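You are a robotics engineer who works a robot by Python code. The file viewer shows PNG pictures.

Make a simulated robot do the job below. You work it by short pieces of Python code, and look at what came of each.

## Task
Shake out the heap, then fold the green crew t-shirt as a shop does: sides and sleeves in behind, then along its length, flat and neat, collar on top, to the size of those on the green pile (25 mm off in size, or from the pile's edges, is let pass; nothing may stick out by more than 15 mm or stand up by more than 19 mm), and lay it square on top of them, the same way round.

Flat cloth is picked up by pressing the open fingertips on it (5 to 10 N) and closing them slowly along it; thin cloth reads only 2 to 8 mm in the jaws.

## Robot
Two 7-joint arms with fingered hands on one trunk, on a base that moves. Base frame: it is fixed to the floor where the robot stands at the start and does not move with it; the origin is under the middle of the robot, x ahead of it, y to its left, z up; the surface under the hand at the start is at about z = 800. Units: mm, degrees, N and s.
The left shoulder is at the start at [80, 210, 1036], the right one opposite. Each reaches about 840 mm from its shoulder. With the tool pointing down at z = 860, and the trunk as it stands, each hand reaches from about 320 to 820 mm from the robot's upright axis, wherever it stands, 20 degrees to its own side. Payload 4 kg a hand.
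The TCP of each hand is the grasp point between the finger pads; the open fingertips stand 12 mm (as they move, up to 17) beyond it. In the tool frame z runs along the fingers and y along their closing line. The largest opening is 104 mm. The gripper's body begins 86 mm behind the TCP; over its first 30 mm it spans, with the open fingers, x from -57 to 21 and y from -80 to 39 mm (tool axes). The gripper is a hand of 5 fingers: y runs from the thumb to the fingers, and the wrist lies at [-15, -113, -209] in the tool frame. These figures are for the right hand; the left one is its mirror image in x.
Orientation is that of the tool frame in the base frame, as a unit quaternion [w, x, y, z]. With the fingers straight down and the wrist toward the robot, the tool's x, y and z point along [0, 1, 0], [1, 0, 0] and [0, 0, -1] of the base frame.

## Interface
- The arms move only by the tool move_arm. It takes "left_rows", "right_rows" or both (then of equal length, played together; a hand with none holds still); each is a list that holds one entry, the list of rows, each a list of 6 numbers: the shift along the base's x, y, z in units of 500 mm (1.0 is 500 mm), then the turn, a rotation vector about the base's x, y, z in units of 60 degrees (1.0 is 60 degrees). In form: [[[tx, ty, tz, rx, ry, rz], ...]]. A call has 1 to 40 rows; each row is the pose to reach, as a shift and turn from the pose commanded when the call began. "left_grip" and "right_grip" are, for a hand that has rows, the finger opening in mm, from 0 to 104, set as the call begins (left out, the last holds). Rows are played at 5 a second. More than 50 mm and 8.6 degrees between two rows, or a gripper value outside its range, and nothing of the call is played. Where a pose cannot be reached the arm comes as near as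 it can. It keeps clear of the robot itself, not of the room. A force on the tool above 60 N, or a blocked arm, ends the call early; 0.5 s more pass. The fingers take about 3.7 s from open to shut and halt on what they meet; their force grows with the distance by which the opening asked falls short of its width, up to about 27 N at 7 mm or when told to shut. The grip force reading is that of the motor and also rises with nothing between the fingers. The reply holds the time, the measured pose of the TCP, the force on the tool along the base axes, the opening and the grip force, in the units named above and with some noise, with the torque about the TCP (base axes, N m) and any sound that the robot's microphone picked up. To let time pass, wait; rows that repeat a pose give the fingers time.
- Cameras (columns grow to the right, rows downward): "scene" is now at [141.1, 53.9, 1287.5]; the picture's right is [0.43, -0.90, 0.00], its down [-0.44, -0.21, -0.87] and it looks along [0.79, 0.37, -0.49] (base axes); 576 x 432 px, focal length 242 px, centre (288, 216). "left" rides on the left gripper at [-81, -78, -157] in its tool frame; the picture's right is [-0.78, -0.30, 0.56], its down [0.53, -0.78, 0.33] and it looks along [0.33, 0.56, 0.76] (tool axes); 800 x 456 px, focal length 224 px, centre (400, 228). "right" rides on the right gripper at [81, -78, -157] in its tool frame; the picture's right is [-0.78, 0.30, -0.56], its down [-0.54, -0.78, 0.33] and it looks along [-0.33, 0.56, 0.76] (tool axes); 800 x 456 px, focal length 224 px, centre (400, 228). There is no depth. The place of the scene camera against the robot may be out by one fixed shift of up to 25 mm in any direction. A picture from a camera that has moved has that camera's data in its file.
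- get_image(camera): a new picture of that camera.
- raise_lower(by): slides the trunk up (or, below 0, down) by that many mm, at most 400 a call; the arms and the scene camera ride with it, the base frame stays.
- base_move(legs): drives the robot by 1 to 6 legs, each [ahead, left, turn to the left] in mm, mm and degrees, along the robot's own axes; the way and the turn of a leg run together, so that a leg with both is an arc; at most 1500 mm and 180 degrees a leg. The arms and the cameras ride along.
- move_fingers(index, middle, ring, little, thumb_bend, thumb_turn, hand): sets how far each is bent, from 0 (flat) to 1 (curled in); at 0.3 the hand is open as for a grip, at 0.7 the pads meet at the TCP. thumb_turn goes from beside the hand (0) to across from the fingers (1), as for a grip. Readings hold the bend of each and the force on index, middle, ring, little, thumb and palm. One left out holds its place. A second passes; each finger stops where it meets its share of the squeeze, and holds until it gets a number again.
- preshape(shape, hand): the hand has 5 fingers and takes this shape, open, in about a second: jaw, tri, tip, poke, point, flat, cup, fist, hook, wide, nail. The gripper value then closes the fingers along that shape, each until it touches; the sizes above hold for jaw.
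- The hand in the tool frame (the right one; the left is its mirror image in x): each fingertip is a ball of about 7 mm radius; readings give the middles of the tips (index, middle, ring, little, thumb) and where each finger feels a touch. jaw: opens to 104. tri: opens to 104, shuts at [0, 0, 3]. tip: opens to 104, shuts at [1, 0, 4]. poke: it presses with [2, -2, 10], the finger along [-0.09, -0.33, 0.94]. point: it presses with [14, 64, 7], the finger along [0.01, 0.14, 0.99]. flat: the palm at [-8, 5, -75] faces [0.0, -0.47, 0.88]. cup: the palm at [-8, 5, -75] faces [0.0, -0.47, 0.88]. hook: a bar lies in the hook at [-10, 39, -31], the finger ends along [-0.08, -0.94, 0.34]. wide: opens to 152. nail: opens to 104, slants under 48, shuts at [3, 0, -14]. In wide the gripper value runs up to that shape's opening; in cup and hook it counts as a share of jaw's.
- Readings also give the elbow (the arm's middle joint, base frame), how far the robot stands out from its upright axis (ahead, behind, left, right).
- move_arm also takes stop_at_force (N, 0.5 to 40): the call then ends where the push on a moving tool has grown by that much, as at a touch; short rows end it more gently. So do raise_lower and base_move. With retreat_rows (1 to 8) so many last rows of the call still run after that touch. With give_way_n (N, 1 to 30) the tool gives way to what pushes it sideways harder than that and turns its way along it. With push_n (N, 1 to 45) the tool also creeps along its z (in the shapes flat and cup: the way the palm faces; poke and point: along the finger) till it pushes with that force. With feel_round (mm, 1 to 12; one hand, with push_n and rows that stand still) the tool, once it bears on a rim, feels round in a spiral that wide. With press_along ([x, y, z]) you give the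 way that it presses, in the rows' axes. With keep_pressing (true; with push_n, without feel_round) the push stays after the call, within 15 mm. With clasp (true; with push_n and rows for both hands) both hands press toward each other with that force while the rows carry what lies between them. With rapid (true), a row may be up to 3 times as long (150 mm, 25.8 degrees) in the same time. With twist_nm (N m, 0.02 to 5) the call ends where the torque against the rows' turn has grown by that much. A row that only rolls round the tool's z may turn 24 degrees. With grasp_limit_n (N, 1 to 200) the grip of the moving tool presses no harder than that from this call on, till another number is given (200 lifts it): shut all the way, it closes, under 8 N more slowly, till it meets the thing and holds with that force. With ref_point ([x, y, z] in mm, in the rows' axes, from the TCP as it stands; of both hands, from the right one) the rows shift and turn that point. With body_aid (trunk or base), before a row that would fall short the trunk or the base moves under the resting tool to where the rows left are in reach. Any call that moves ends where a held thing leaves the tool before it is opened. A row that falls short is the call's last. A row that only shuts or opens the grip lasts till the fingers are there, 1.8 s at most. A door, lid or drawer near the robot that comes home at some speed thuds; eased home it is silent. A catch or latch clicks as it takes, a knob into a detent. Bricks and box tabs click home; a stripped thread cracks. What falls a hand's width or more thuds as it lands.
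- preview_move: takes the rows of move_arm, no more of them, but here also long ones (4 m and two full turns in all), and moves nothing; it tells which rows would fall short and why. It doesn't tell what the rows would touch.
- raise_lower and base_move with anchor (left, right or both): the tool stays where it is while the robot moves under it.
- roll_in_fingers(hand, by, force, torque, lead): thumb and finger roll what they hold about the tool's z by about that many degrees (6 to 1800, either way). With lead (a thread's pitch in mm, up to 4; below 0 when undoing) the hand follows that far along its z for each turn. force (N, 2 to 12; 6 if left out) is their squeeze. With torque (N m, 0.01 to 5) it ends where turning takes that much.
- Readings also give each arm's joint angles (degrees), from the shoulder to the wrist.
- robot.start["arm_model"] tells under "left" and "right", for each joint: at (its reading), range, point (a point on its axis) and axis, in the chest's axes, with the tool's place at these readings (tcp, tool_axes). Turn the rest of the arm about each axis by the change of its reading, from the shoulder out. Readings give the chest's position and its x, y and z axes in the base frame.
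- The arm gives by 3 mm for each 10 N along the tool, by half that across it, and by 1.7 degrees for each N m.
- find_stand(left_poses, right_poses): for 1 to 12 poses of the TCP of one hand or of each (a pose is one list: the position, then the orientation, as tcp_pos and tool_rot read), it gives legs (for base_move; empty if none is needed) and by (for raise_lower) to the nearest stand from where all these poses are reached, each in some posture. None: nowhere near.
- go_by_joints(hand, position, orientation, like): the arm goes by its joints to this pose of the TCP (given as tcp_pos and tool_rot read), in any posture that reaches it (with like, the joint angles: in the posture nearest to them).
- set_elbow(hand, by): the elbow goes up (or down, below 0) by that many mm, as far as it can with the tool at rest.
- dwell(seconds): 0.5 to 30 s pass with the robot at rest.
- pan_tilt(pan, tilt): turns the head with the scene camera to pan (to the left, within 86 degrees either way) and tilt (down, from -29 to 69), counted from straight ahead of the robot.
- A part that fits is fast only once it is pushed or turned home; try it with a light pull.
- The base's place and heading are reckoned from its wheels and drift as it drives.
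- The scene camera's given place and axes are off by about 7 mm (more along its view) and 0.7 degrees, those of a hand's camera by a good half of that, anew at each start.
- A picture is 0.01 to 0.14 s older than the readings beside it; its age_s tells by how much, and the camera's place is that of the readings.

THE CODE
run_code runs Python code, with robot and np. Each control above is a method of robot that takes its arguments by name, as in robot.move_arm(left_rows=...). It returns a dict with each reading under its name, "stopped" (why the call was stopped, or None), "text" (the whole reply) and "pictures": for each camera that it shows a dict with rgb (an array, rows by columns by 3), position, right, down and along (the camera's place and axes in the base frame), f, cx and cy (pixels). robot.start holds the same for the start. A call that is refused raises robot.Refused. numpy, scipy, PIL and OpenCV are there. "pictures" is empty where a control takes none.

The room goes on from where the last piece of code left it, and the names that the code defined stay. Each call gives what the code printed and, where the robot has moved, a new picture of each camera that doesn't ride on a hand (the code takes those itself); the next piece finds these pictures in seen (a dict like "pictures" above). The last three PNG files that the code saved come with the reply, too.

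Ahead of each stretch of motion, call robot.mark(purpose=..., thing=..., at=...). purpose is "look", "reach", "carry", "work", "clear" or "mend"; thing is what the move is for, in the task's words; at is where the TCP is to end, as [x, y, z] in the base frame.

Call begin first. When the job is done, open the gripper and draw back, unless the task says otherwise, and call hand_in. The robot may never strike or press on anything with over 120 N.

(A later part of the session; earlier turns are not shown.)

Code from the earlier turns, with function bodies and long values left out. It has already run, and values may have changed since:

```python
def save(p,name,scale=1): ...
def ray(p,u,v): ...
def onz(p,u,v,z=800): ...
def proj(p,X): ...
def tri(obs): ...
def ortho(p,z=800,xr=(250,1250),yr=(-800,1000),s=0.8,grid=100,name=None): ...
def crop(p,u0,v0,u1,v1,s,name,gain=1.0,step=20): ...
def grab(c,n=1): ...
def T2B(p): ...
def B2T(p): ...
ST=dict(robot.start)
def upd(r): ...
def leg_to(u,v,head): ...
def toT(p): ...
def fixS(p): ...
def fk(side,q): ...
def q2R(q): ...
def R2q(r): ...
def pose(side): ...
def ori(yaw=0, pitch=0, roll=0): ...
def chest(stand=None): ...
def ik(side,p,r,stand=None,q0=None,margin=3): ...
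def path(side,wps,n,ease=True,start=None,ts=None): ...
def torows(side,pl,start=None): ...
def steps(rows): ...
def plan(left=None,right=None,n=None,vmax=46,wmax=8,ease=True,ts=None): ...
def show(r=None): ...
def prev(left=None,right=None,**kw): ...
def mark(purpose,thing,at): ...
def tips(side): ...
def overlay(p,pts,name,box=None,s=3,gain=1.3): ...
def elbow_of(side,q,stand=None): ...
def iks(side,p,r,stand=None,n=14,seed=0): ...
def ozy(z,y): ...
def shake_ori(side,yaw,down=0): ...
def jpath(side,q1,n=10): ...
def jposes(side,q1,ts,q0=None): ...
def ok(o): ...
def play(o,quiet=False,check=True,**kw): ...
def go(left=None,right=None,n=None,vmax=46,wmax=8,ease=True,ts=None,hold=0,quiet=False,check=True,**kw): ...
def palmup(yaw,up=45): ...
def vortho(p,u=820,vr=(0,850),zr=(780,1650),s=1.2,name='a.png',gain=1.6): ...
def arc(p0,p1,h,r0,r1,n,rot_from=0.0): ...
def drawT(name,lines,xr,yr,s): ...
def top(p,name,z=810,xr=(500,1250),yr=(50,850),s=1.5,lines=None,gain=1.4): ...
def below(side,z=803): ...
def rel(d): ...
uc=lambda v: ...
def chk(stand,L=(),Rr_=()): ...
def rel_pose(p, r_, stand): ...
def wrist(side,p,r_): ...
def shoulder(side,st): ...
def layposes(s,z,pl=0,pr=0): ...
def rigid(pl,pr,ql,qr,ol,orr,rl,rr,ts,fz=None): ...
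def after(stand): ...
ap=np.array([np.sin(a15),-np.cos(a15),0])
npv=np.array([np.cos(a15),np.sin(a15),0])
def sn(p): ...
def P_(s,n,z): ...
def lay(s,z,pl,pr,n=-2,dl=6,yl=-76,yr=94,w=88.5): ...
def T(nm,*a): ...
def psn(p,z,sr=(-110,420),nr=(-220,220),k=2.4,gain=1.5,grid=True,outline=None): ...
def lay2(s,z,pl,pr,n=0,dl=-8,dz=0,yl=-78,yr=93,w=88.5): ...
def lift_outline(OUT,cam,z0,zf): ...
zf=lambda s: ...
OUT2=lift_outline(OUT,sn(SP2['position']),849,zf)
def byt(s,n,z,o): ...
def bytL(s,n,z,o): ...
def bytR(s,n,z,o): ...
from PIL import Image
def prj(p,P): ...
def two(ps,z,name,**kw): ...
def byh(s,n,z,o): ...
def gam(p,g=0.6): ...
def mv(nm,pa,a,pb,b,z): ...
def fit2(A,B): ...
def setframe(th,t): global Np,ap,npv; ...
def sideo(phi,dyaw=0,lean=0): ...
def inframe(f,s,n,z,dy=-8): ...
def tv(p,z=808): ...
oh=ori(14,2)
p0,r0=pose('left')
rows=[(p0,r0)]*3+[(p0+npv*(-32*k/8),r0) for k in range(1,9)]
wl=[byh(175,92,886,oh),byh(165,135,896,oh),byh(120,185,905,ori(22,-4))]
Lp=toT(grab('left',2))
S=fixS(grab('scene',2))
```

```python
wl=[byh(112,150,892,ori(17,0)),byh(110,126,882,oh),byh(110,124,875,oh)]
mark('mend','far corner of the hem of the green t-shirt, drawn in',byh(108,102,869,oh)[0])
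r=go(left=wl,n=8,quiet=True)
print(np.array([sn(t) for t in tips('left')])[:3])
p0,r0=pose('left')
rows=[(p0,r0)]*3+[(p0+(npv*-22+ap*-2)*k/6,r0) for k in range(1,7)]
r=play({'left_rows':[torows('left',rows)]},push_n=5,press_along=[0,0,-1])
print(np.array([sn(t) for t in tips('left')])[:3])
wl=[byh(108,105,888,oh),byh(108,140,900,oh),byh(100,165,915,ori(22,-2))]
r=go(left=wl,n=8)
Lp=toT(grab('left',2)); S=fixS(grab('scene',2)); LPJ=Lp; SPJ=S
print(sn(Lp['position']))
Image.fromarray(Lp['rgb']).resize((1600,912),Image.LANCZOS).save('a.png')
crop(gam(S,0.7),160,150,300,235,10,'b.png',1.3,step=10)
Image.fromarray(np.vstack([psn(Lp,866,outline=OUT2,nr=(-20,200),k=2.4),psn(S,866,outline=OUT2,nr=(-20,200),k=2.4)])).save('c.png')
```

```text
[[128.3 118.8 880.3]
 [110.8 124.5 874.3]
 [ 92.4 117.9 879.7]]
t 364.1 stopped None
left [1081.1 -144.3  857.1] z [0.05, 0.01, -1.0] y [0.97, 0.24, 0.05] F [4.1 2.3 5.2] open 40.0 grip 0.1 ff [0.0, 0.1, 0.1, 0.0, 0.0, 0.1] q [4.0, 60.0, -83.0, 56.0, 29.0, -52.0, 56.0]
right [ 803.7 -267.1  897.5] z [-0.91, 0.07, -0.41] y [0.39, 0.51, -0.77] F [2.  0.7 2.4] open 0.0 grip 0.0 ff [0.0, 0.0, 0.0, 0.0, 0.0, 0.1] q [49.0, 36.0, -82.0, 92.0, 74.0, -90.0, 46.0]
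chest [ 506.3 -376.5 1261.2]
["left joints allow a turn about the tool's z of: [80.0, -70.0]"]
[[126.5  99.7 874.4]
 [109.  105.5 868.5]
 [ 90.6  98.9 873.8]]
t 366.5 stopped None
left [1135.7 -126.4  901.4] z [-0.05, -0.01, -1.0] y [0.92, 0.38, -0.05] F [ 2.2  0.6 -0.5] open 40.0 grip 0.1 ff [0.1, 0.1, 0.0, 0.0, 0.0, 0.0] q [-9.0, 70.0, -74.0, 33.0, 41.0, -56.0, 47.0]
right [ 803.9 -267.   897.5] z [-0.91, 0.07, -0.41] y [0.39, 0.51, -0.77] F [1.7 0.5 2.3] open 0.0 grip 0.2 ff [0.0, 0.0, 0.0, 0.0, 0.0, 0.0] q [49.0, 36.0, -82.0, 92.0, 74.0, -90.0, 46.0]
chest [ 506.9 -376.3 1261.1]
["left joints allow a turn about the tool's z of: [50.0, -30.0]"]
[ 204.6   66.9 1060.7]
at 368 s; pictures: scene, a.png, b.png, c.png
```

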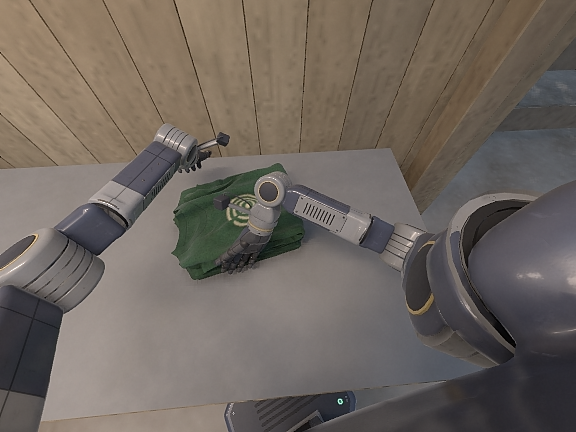

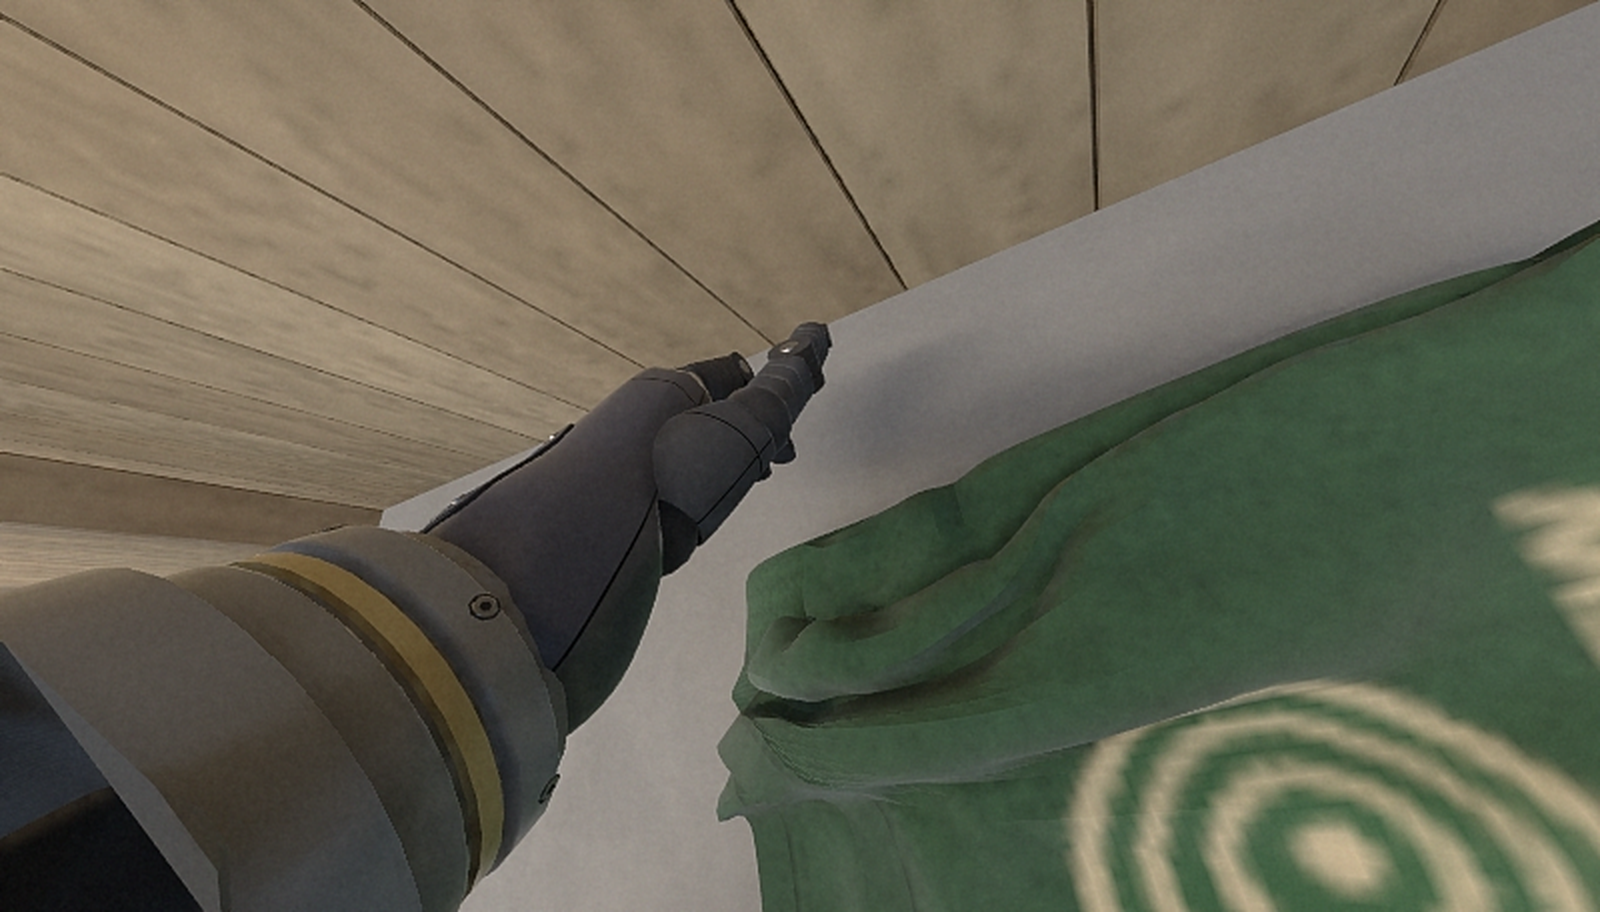

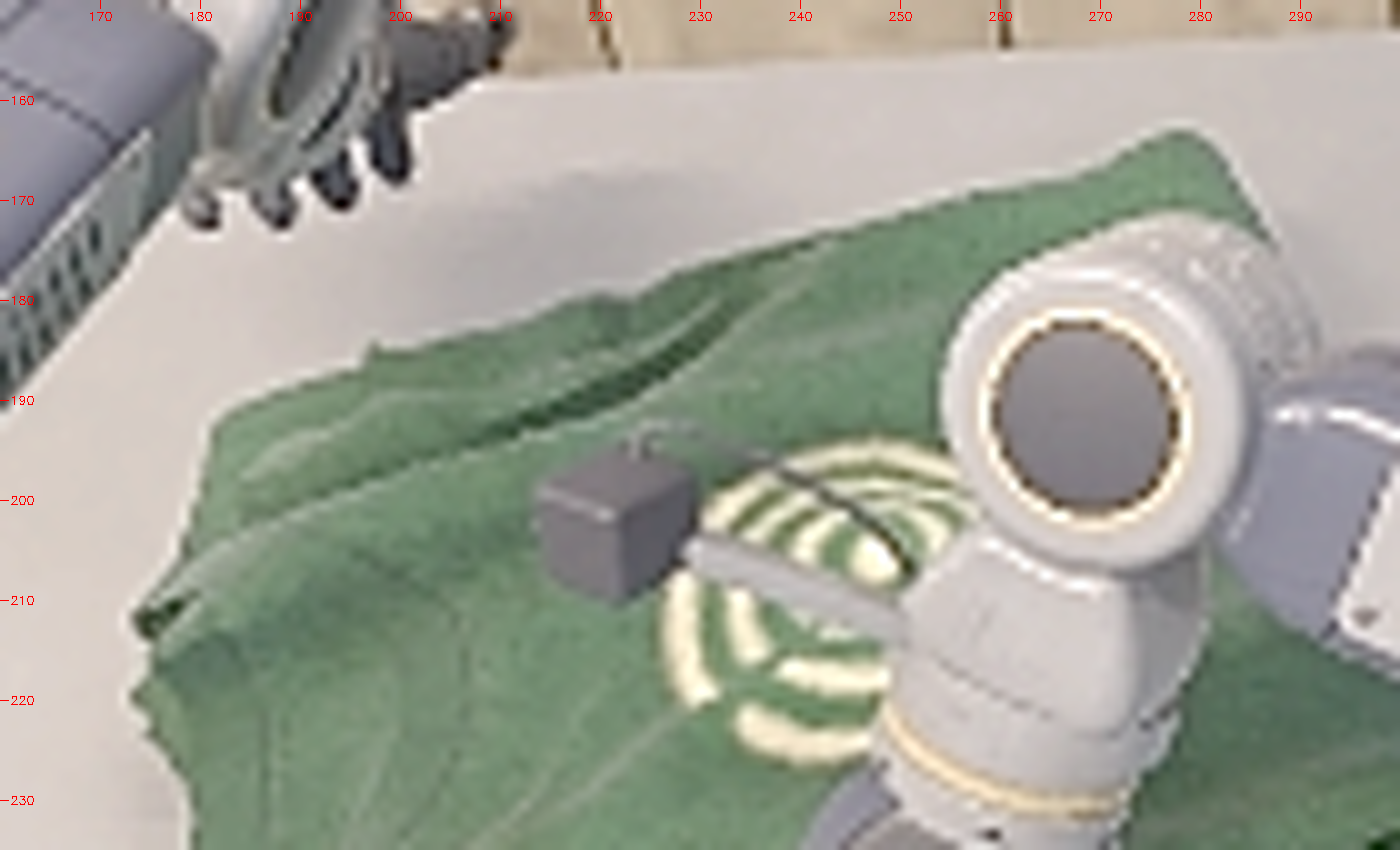

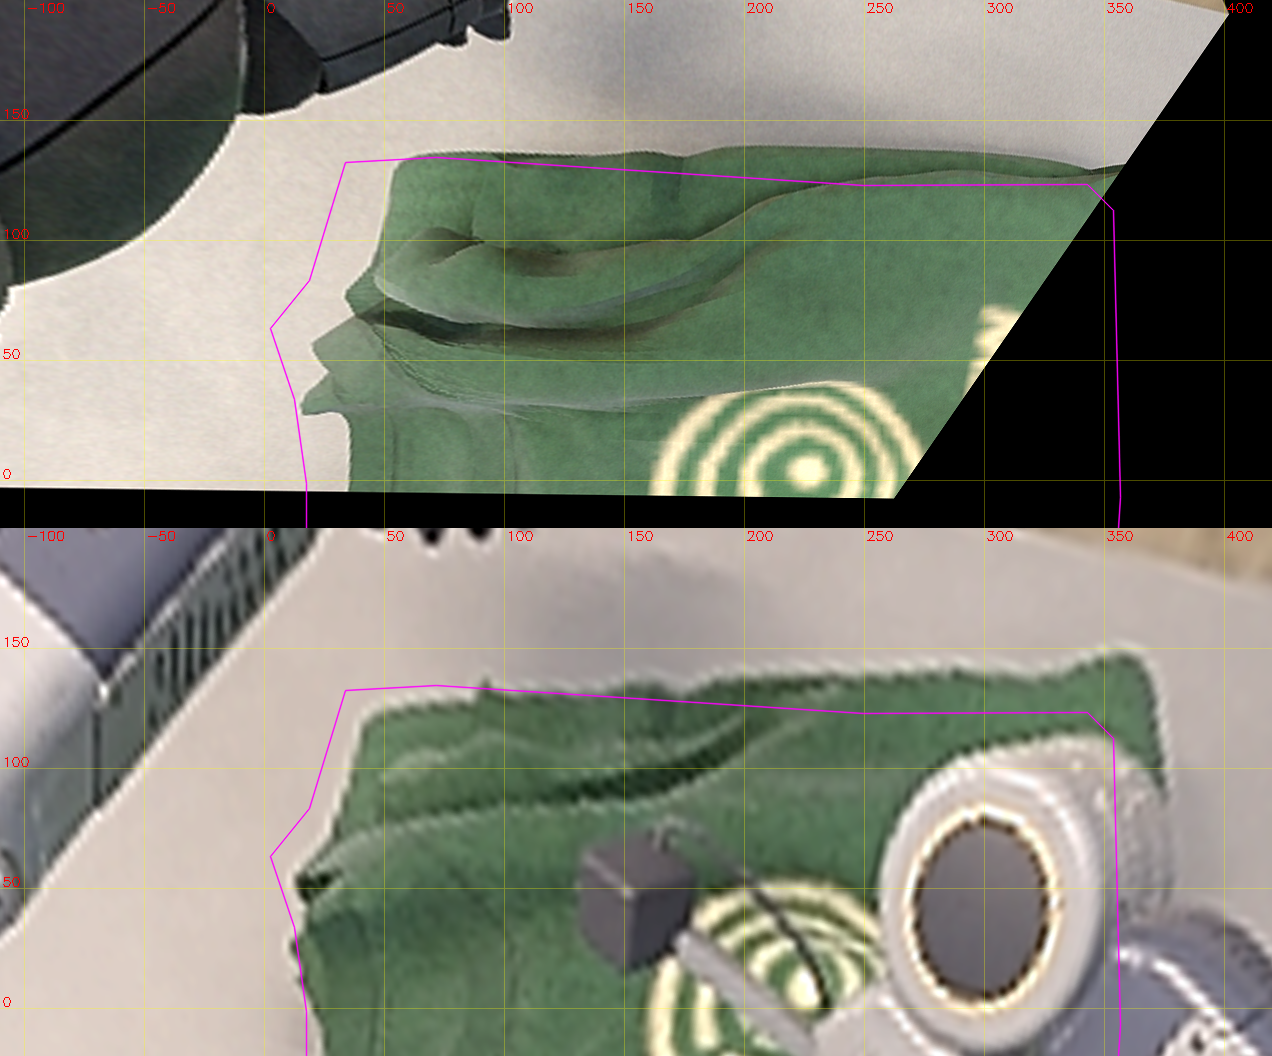

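```python
oj=ori(17,0)
mark('reach','rolled far edge of the top half of the green t-shirt',P_(98,77,892))
r=go(left=[(P_(100,100,930),ori(19,-1)),(P_(98,80,940),oj)],n=5,quiet=True)
r=upd(robot.preshape(shape='jaw',hand='left'))
r=go(left=[(P_(98,77,922),oj)],n=12,left_grip=32)
print(np.array([sn(t) for t in tips('left')]))
Lp=toT(grab('left',2)); S=fixS(grab('scene',2)); LPK=Lp
crop(gam(Lp,0.8),320,180,600,420,4.5,'a.png',1.5)
crop(gam(LPJ,0.8),320,200,600,440,4.5,'b.png',1.5)
print(sn(Lp['position']))
```

```text
t 374.6 stopped None
left [1084.5 -122.6  922.5] z [0.0, -0.0, -1.0] y [0.96, 0.29, 0.0] F [ 1.4  0.4 -0.4] open 33.5 grip 0.0 ff [0.1, 0.1, 0.0, 0.0, 0.0, 0.1] q [6.0, 67.0, -79.0, 60.0, 36.0, -62.0, 52.0]
right [ 803.8 -267.   897.6] z [-0.91, 0.07, -0.41] y [0.39, 0.51, -0.77] F [1.9 0.5 2.1] open 0.0 grip 0.0 ff [0.0, 0.1, 0.1, 0.0, 0.0, 0.1] q [49.0, 36.0, -82.0, 92.0, 74.0, -90.0, 46.0]
chest [ 506.6 -376.2 1261.4]
["left joints allow a turn about the tool's z of: [80.0, -70.0]"]
[[102.6 101.7 918.5]
 [ 86.1  99.2 918.1]
 [ 69.2  99.5 922. ]
 [ 53.5 102.  934.5]
 [ 98.8  54.5 919.4]]
[ 181.4    3.  1078.9]
at 375 s; pictures: scene, a.png, b.png
```

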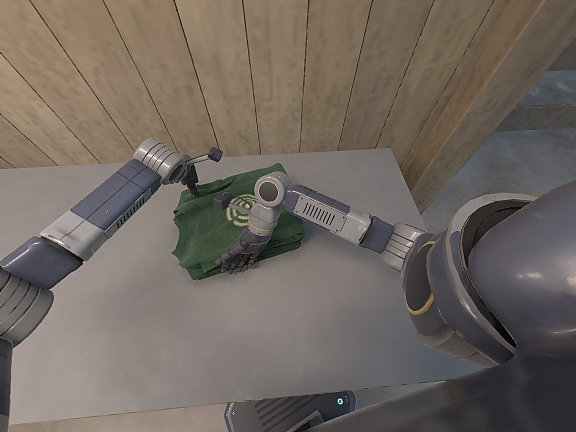

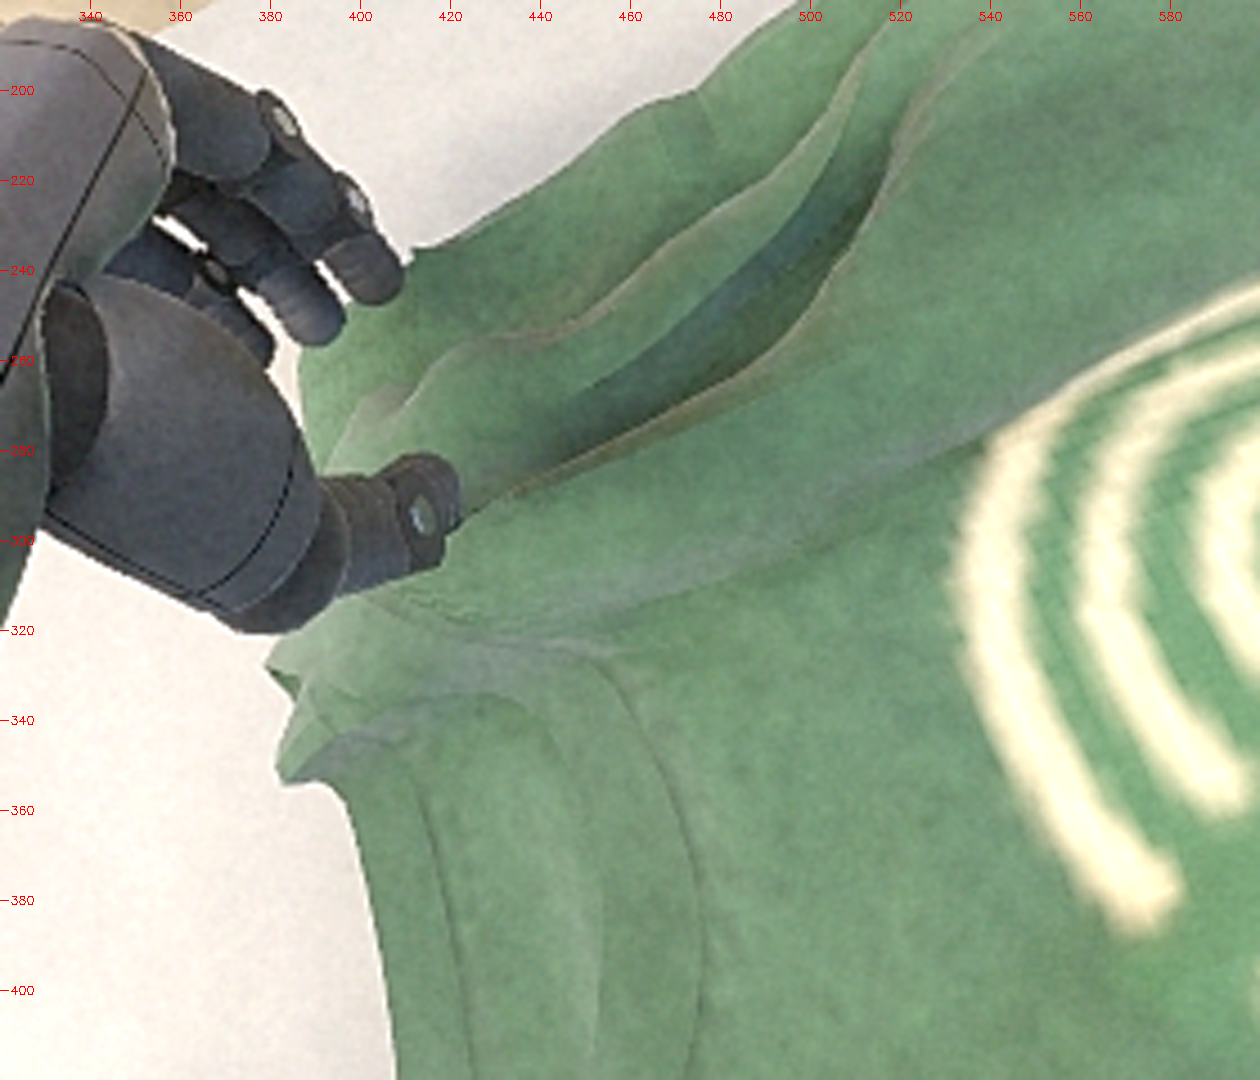

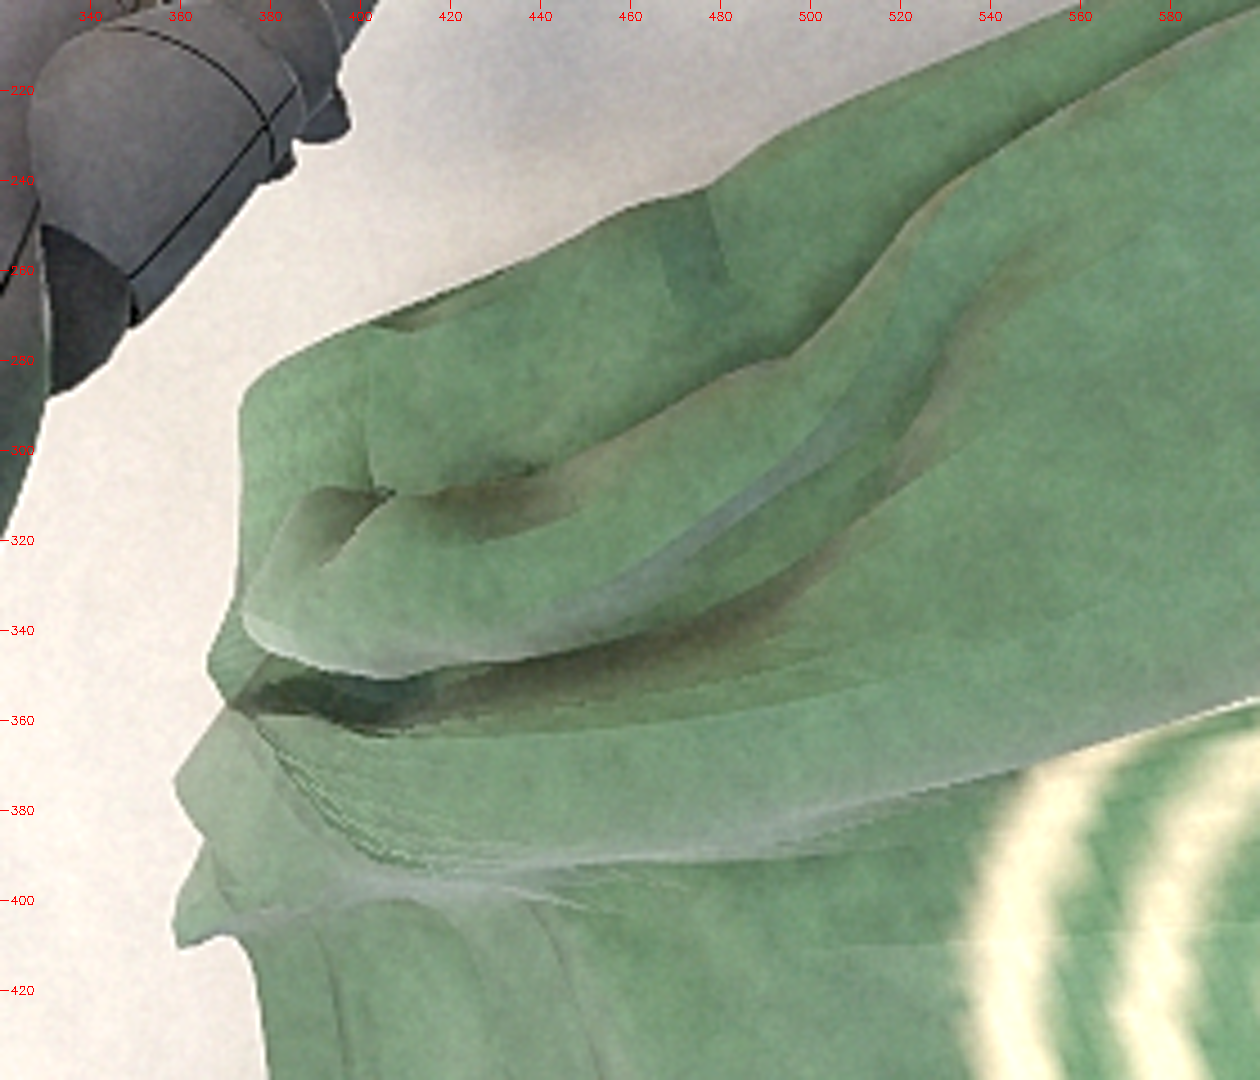

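```python
Image.fromarray(np.vstack([psn(p,890,outline=OUT2,sr=(-20,280),nr=(0,150),k=3.2) for p in (LPJ,LPK,SPJ)])).save('a.png')
T('neck corner',(LPJ,359.5,410),(LPK,382,353.5))
T('neck2',(LPJ,358.5,374),(LPK,379,327.5))
T('hem notch',(LPJ,477.5,241.5),(LPK,475,200))
T('roll bulge',(LPJ,406,310),(LPK,424,256))
```

```text
neck corner [ 22.4  29.9 873.4] [0.2 0.2]
neck2 [ 18.   56.9 864.6] [0.2 0.2]
hem notch [174.8 136.7 861.4] [0.2 0.2]
roll bulge [107.9  94.  894.1] [2.3 2.3]
at 375 s; pictures: a.png
```

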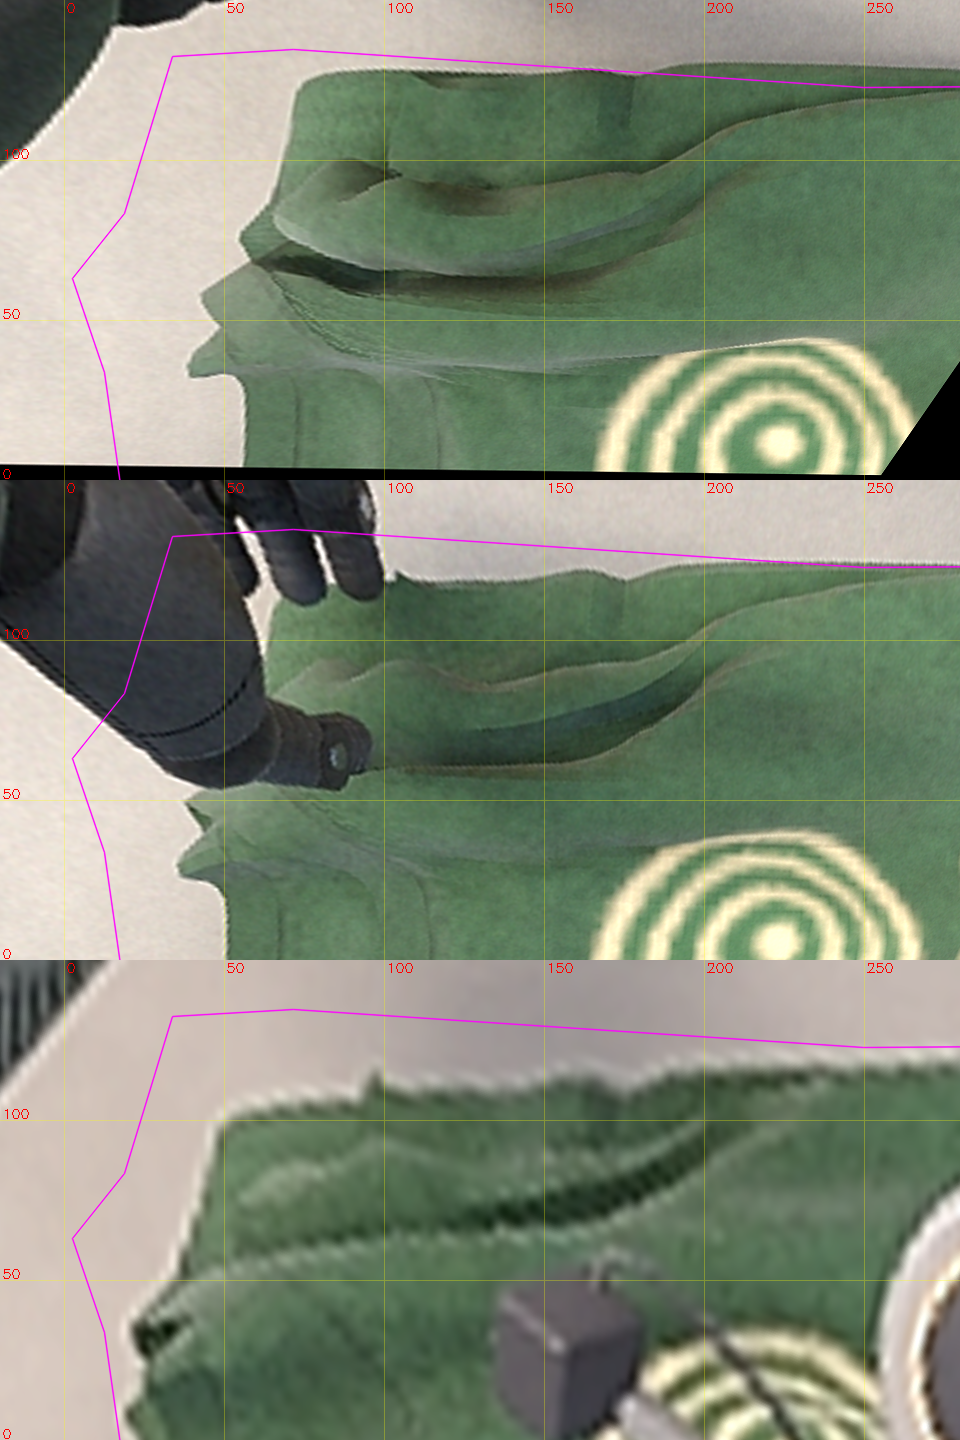

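```python
mark('reach','rolled far edge of the top half of the green t-shirt',P_(98,83,884))
r=go(left=[(P_(98,83,905),oj),(P_(98,83,884),oj)],n=5,quiet=True)
print(np.array([sn(t) for t in tips('left')]),ST['left_wrist_force'])
r=go(left=[(P_(98,84,885),oj)],n=9,left_grip=0)
print(np.array([sn(t) for t in tips('left')]))
Lp=toT(grab('left',2)); S=fixS(grab('scene',2))
crop(gam(Lp,0.8),320,160,600,400,4.5,'a.png',1.5)
```

```text
[[102.9 106.5 880. ]
 [ 86.4 104.  879.6]
 [ 69.6 104.3 883.5]
 [ 53.9 106.8 896. ]
 [ 99.3  59.3 880.9]] [-0.2, 2.7, -1.8]
t 379.6 stopped None
left [1090.6 -121.2  885.2] z [-0.0, 0.0, -1.0] y [0.96, 0.29, 0.0] F [ 1.9  0.3 -1. ] open 0.0 grip 27.2 ff [0.1, 0.1, 0.0, 0.1, 0.0, 0.0] q [4.0, 64.0, -80.0, 54.0, 34.0, -56.0, 51.0]
right [ 803.8 -267.   897.5] z [-0.91, 0.07, -0.41] y [0.39, 0.51, -0.77] F [1.9 0.6 2.1] open 0.0 grip 0.1 ff [0.0, 0.0, 0.0, 0.0, 0.0, 0.0] q [49.0, 36.0, -82.0, 92.0, 74.0, -90.0, 46.0]
chest [ 506.6 -376.4 1261.4]
["left joints allow a turn about the tool's z of: [70.0, -60.0]"]
[[104.5  89.6 879.6]
 [ 90.5  87.4 880.6]
 [ 70.1  82.7 885.7]
 [ 55.6  84.2 896. ]
 [100.5  74.6 881.5]]
at 380 s; pictures: scene, a.png
```

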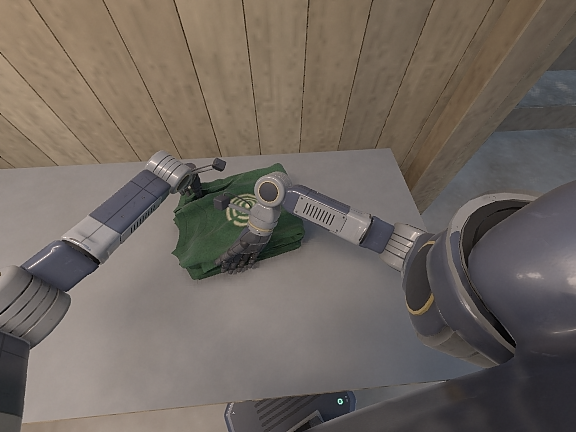

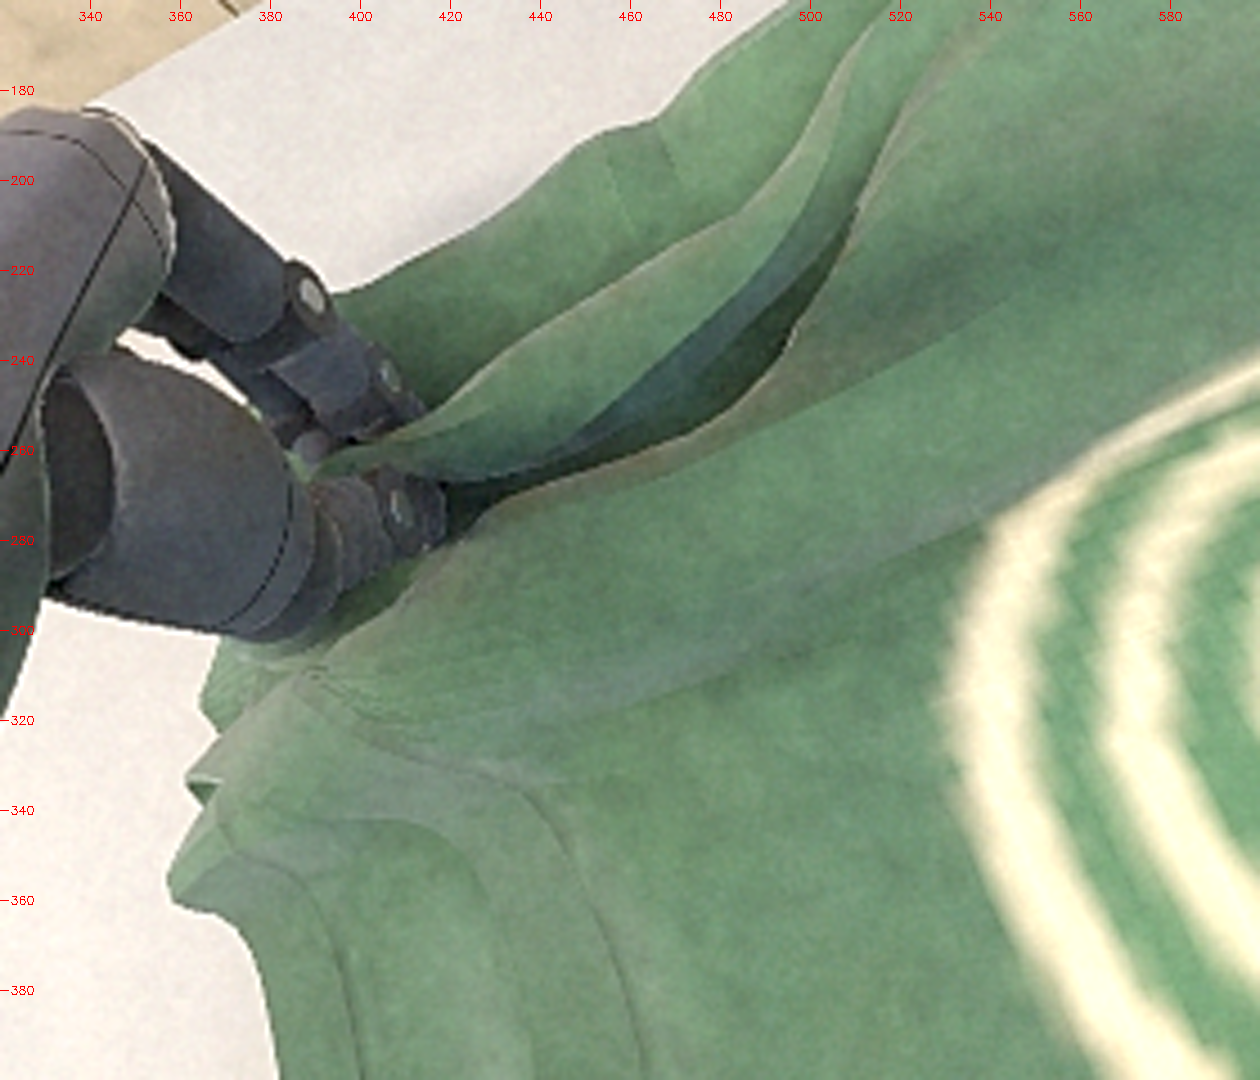

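```python
mark('mend','far edge of the top half of the green t-shirt, laid back out',P_(90,118,888))
r=go(left=[(P_(97,90,892),oj),(P_(90,118,890),oj)],n=7)
Lp=toT(grab('left',2)); S=fixS(grab('scene',2))
Image.fromarray(Lp['rgb']).resize((1600,912),Image.LANCZOS).save('a.png')
Image.fromarray(np.vstack([psn(Lp,872,outline=OUT2,nr=(-60,180),k=2.4),psn(S,872,outline=OUT2,nr=(-160,180),k=2.4)])).save('c.png')
```

```text
t 381.7 stopped None
left [1121.9 -105.3  889.6] z [-0.0, 0.0, -1.0] y [0.96, 0.29, 0.0] F [ 1.  -1.2 -0.5] open 0.0 grip 27.4 ff [0.0, 0.0, 0.0, 0.0, 0.0, 0.0] q [-1.0, 67.0, -78.0, 42.0, 40.0, -52.0, 45.0]
right [ 803.8 -267.1  897.5] z [-0.91, 0.07, -0.41] y [0.39, 0.51, -0.77] F [1.9 0.7 2.1] open 0.0 grip 0.1 ff [0.0, 0.1, 0.0, 0.1, 0.0, 0.0] q [49.0, 36.0, -82.0, 92.0, 74.0, -90.0, 46.0]
chest [ 506.6 -376.4 1261.2]
["left joints allow a turn about the tool's z of: [50.0, -40.0]"]
at 383 s; pictures: scene, a.png, c.png
```

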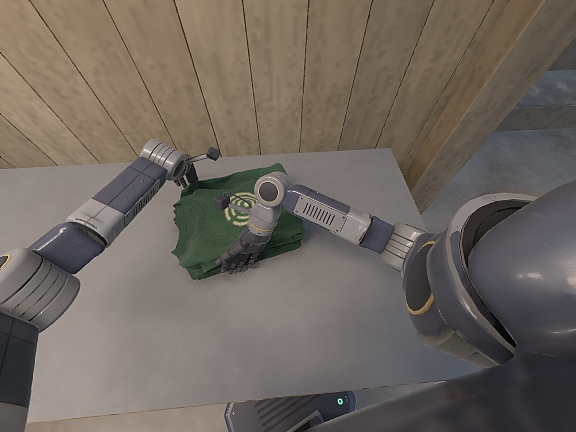

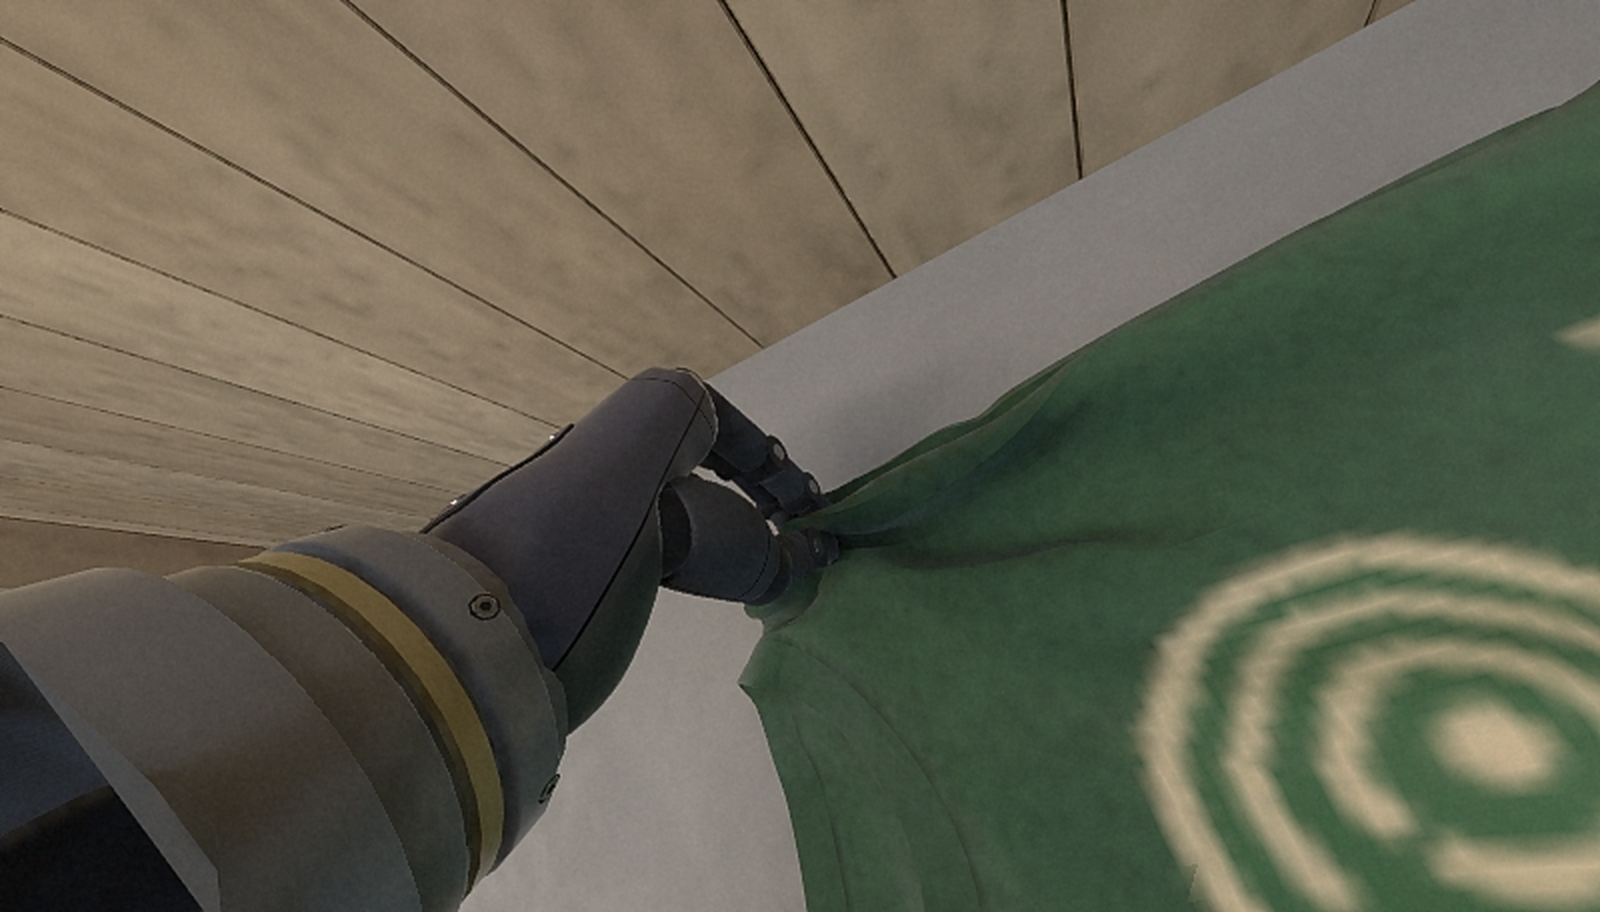

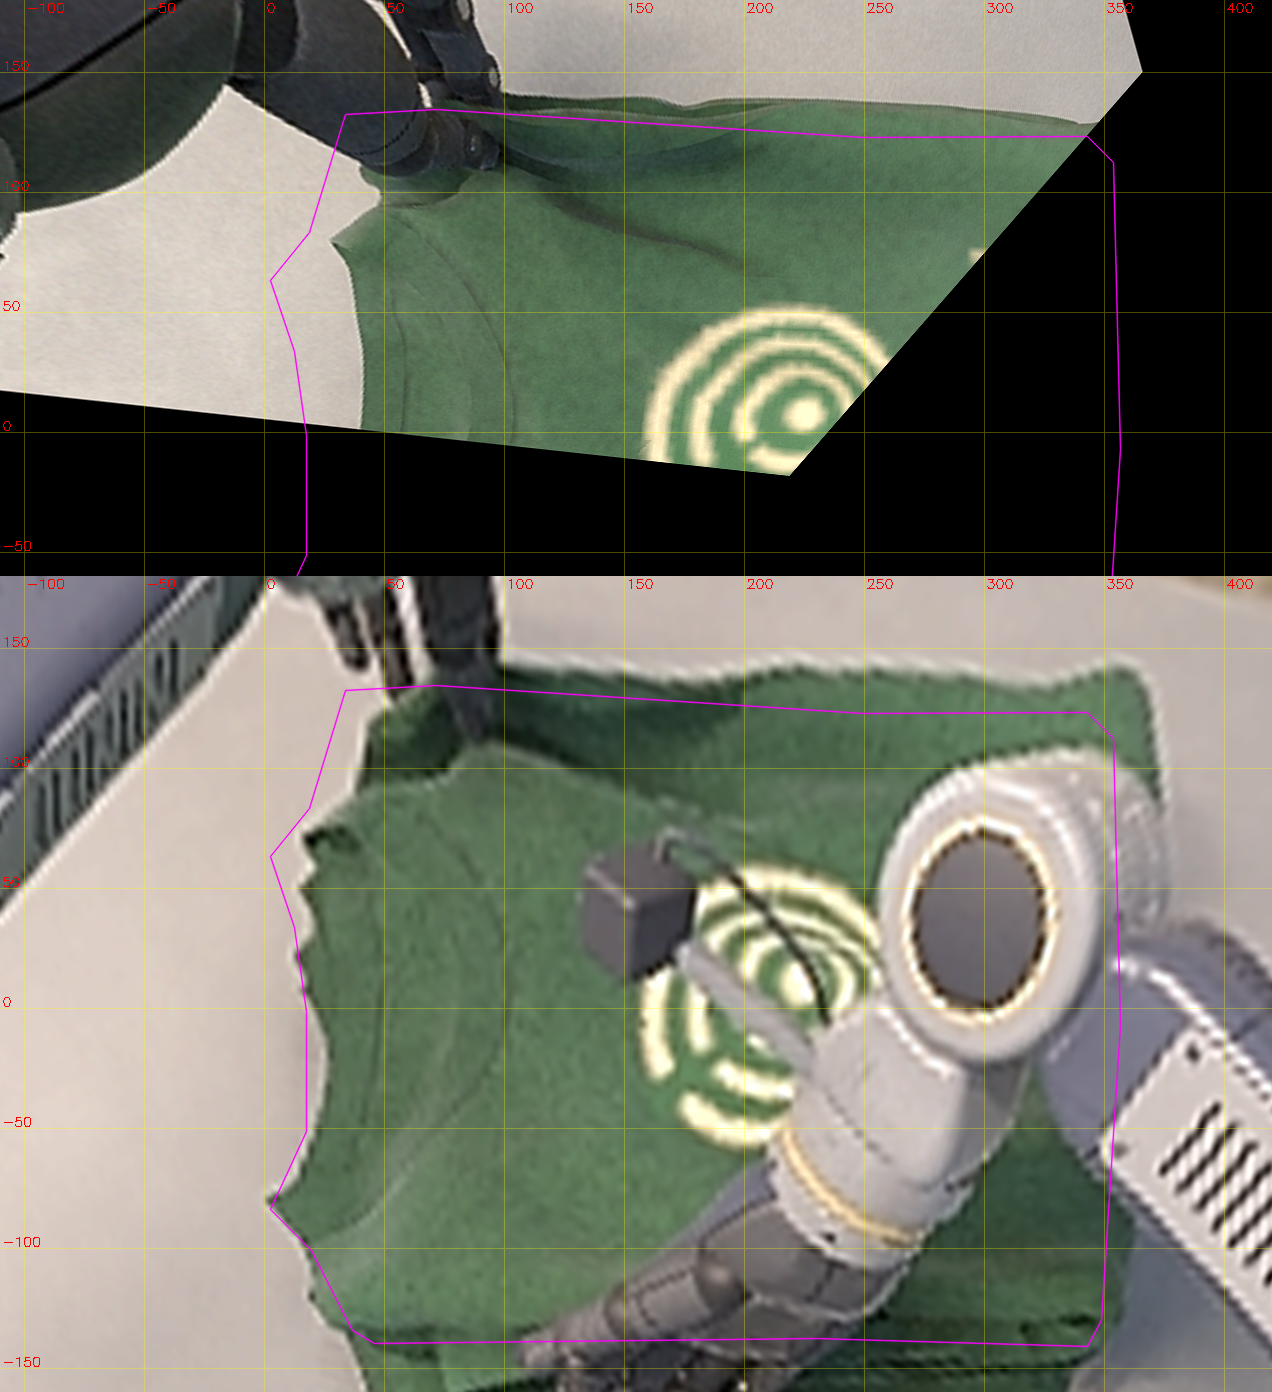

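```python
mark('clear','far edge of the green t-shirt',P_(88,150,915))
r=go(left=[(P_(88,114,884),oj)],n=3,quiet=True)
p0,r0=pose('left')
rows=[(p0,r0)]*3+path('left',[(P_(87,128,886),oj),(P_(86,146,895),oj),(P_(90,150,925),ori(20,0))],9)
r=play({'left_rows':[torows('left',rows)]},left_grip=36)
Lp=toT(grab('left',2)); S=fixS(grab('scene',2)); LPL=Lp; SPL=S
print(sn(Lp['position']))
Image.fromarray(Lp['rgb']).resize((1600,912),Image.LANCZOS).save('a.png')
Image.fromarray(np.vstack([psn(Lp,868,outline=OUT2,nr=(-20,180),k=2.4),psn(S,872,outline=OUT2,nr=(-180,180),k=2.4)])).save('c.png')
```

```text
t 388.3 stopped None
left [1152.1  -96.5  924.7] z [-0.0, 0.0, -1.0] y [0.94, 0.35, -0.0] F [ 1.7 -0.3 -2.8] open 36.6 grip 0.0 ff [0.0, 0.0, 0.0, 0.0, 0.0, 0.0] q [-7.0, 72.0, -74.0, 32.0, 43.0, -53.0, 41.0]
right [ 803.9 -267.1  897.5] z [-0.91, 0.07, -0.41] y [0.39, 0.51, -0.77] F [1.9 0.6 2.1] open 0.0 grip 0.0 ff [0.1, 0.0, 0.0, 0.0, 0.1, 0.0] q [49.0, 36.0, -82.0, 92.0, 74.0, -90.0, 46.0]
chest [ 507.  -376.3 1261.2]
["left joints allow a turn about the tool's z of: [40.0, -30.0]"]
[ 178.1   80.  1080.9]
at 388 s; pictures: scene, a.png, c.png
```

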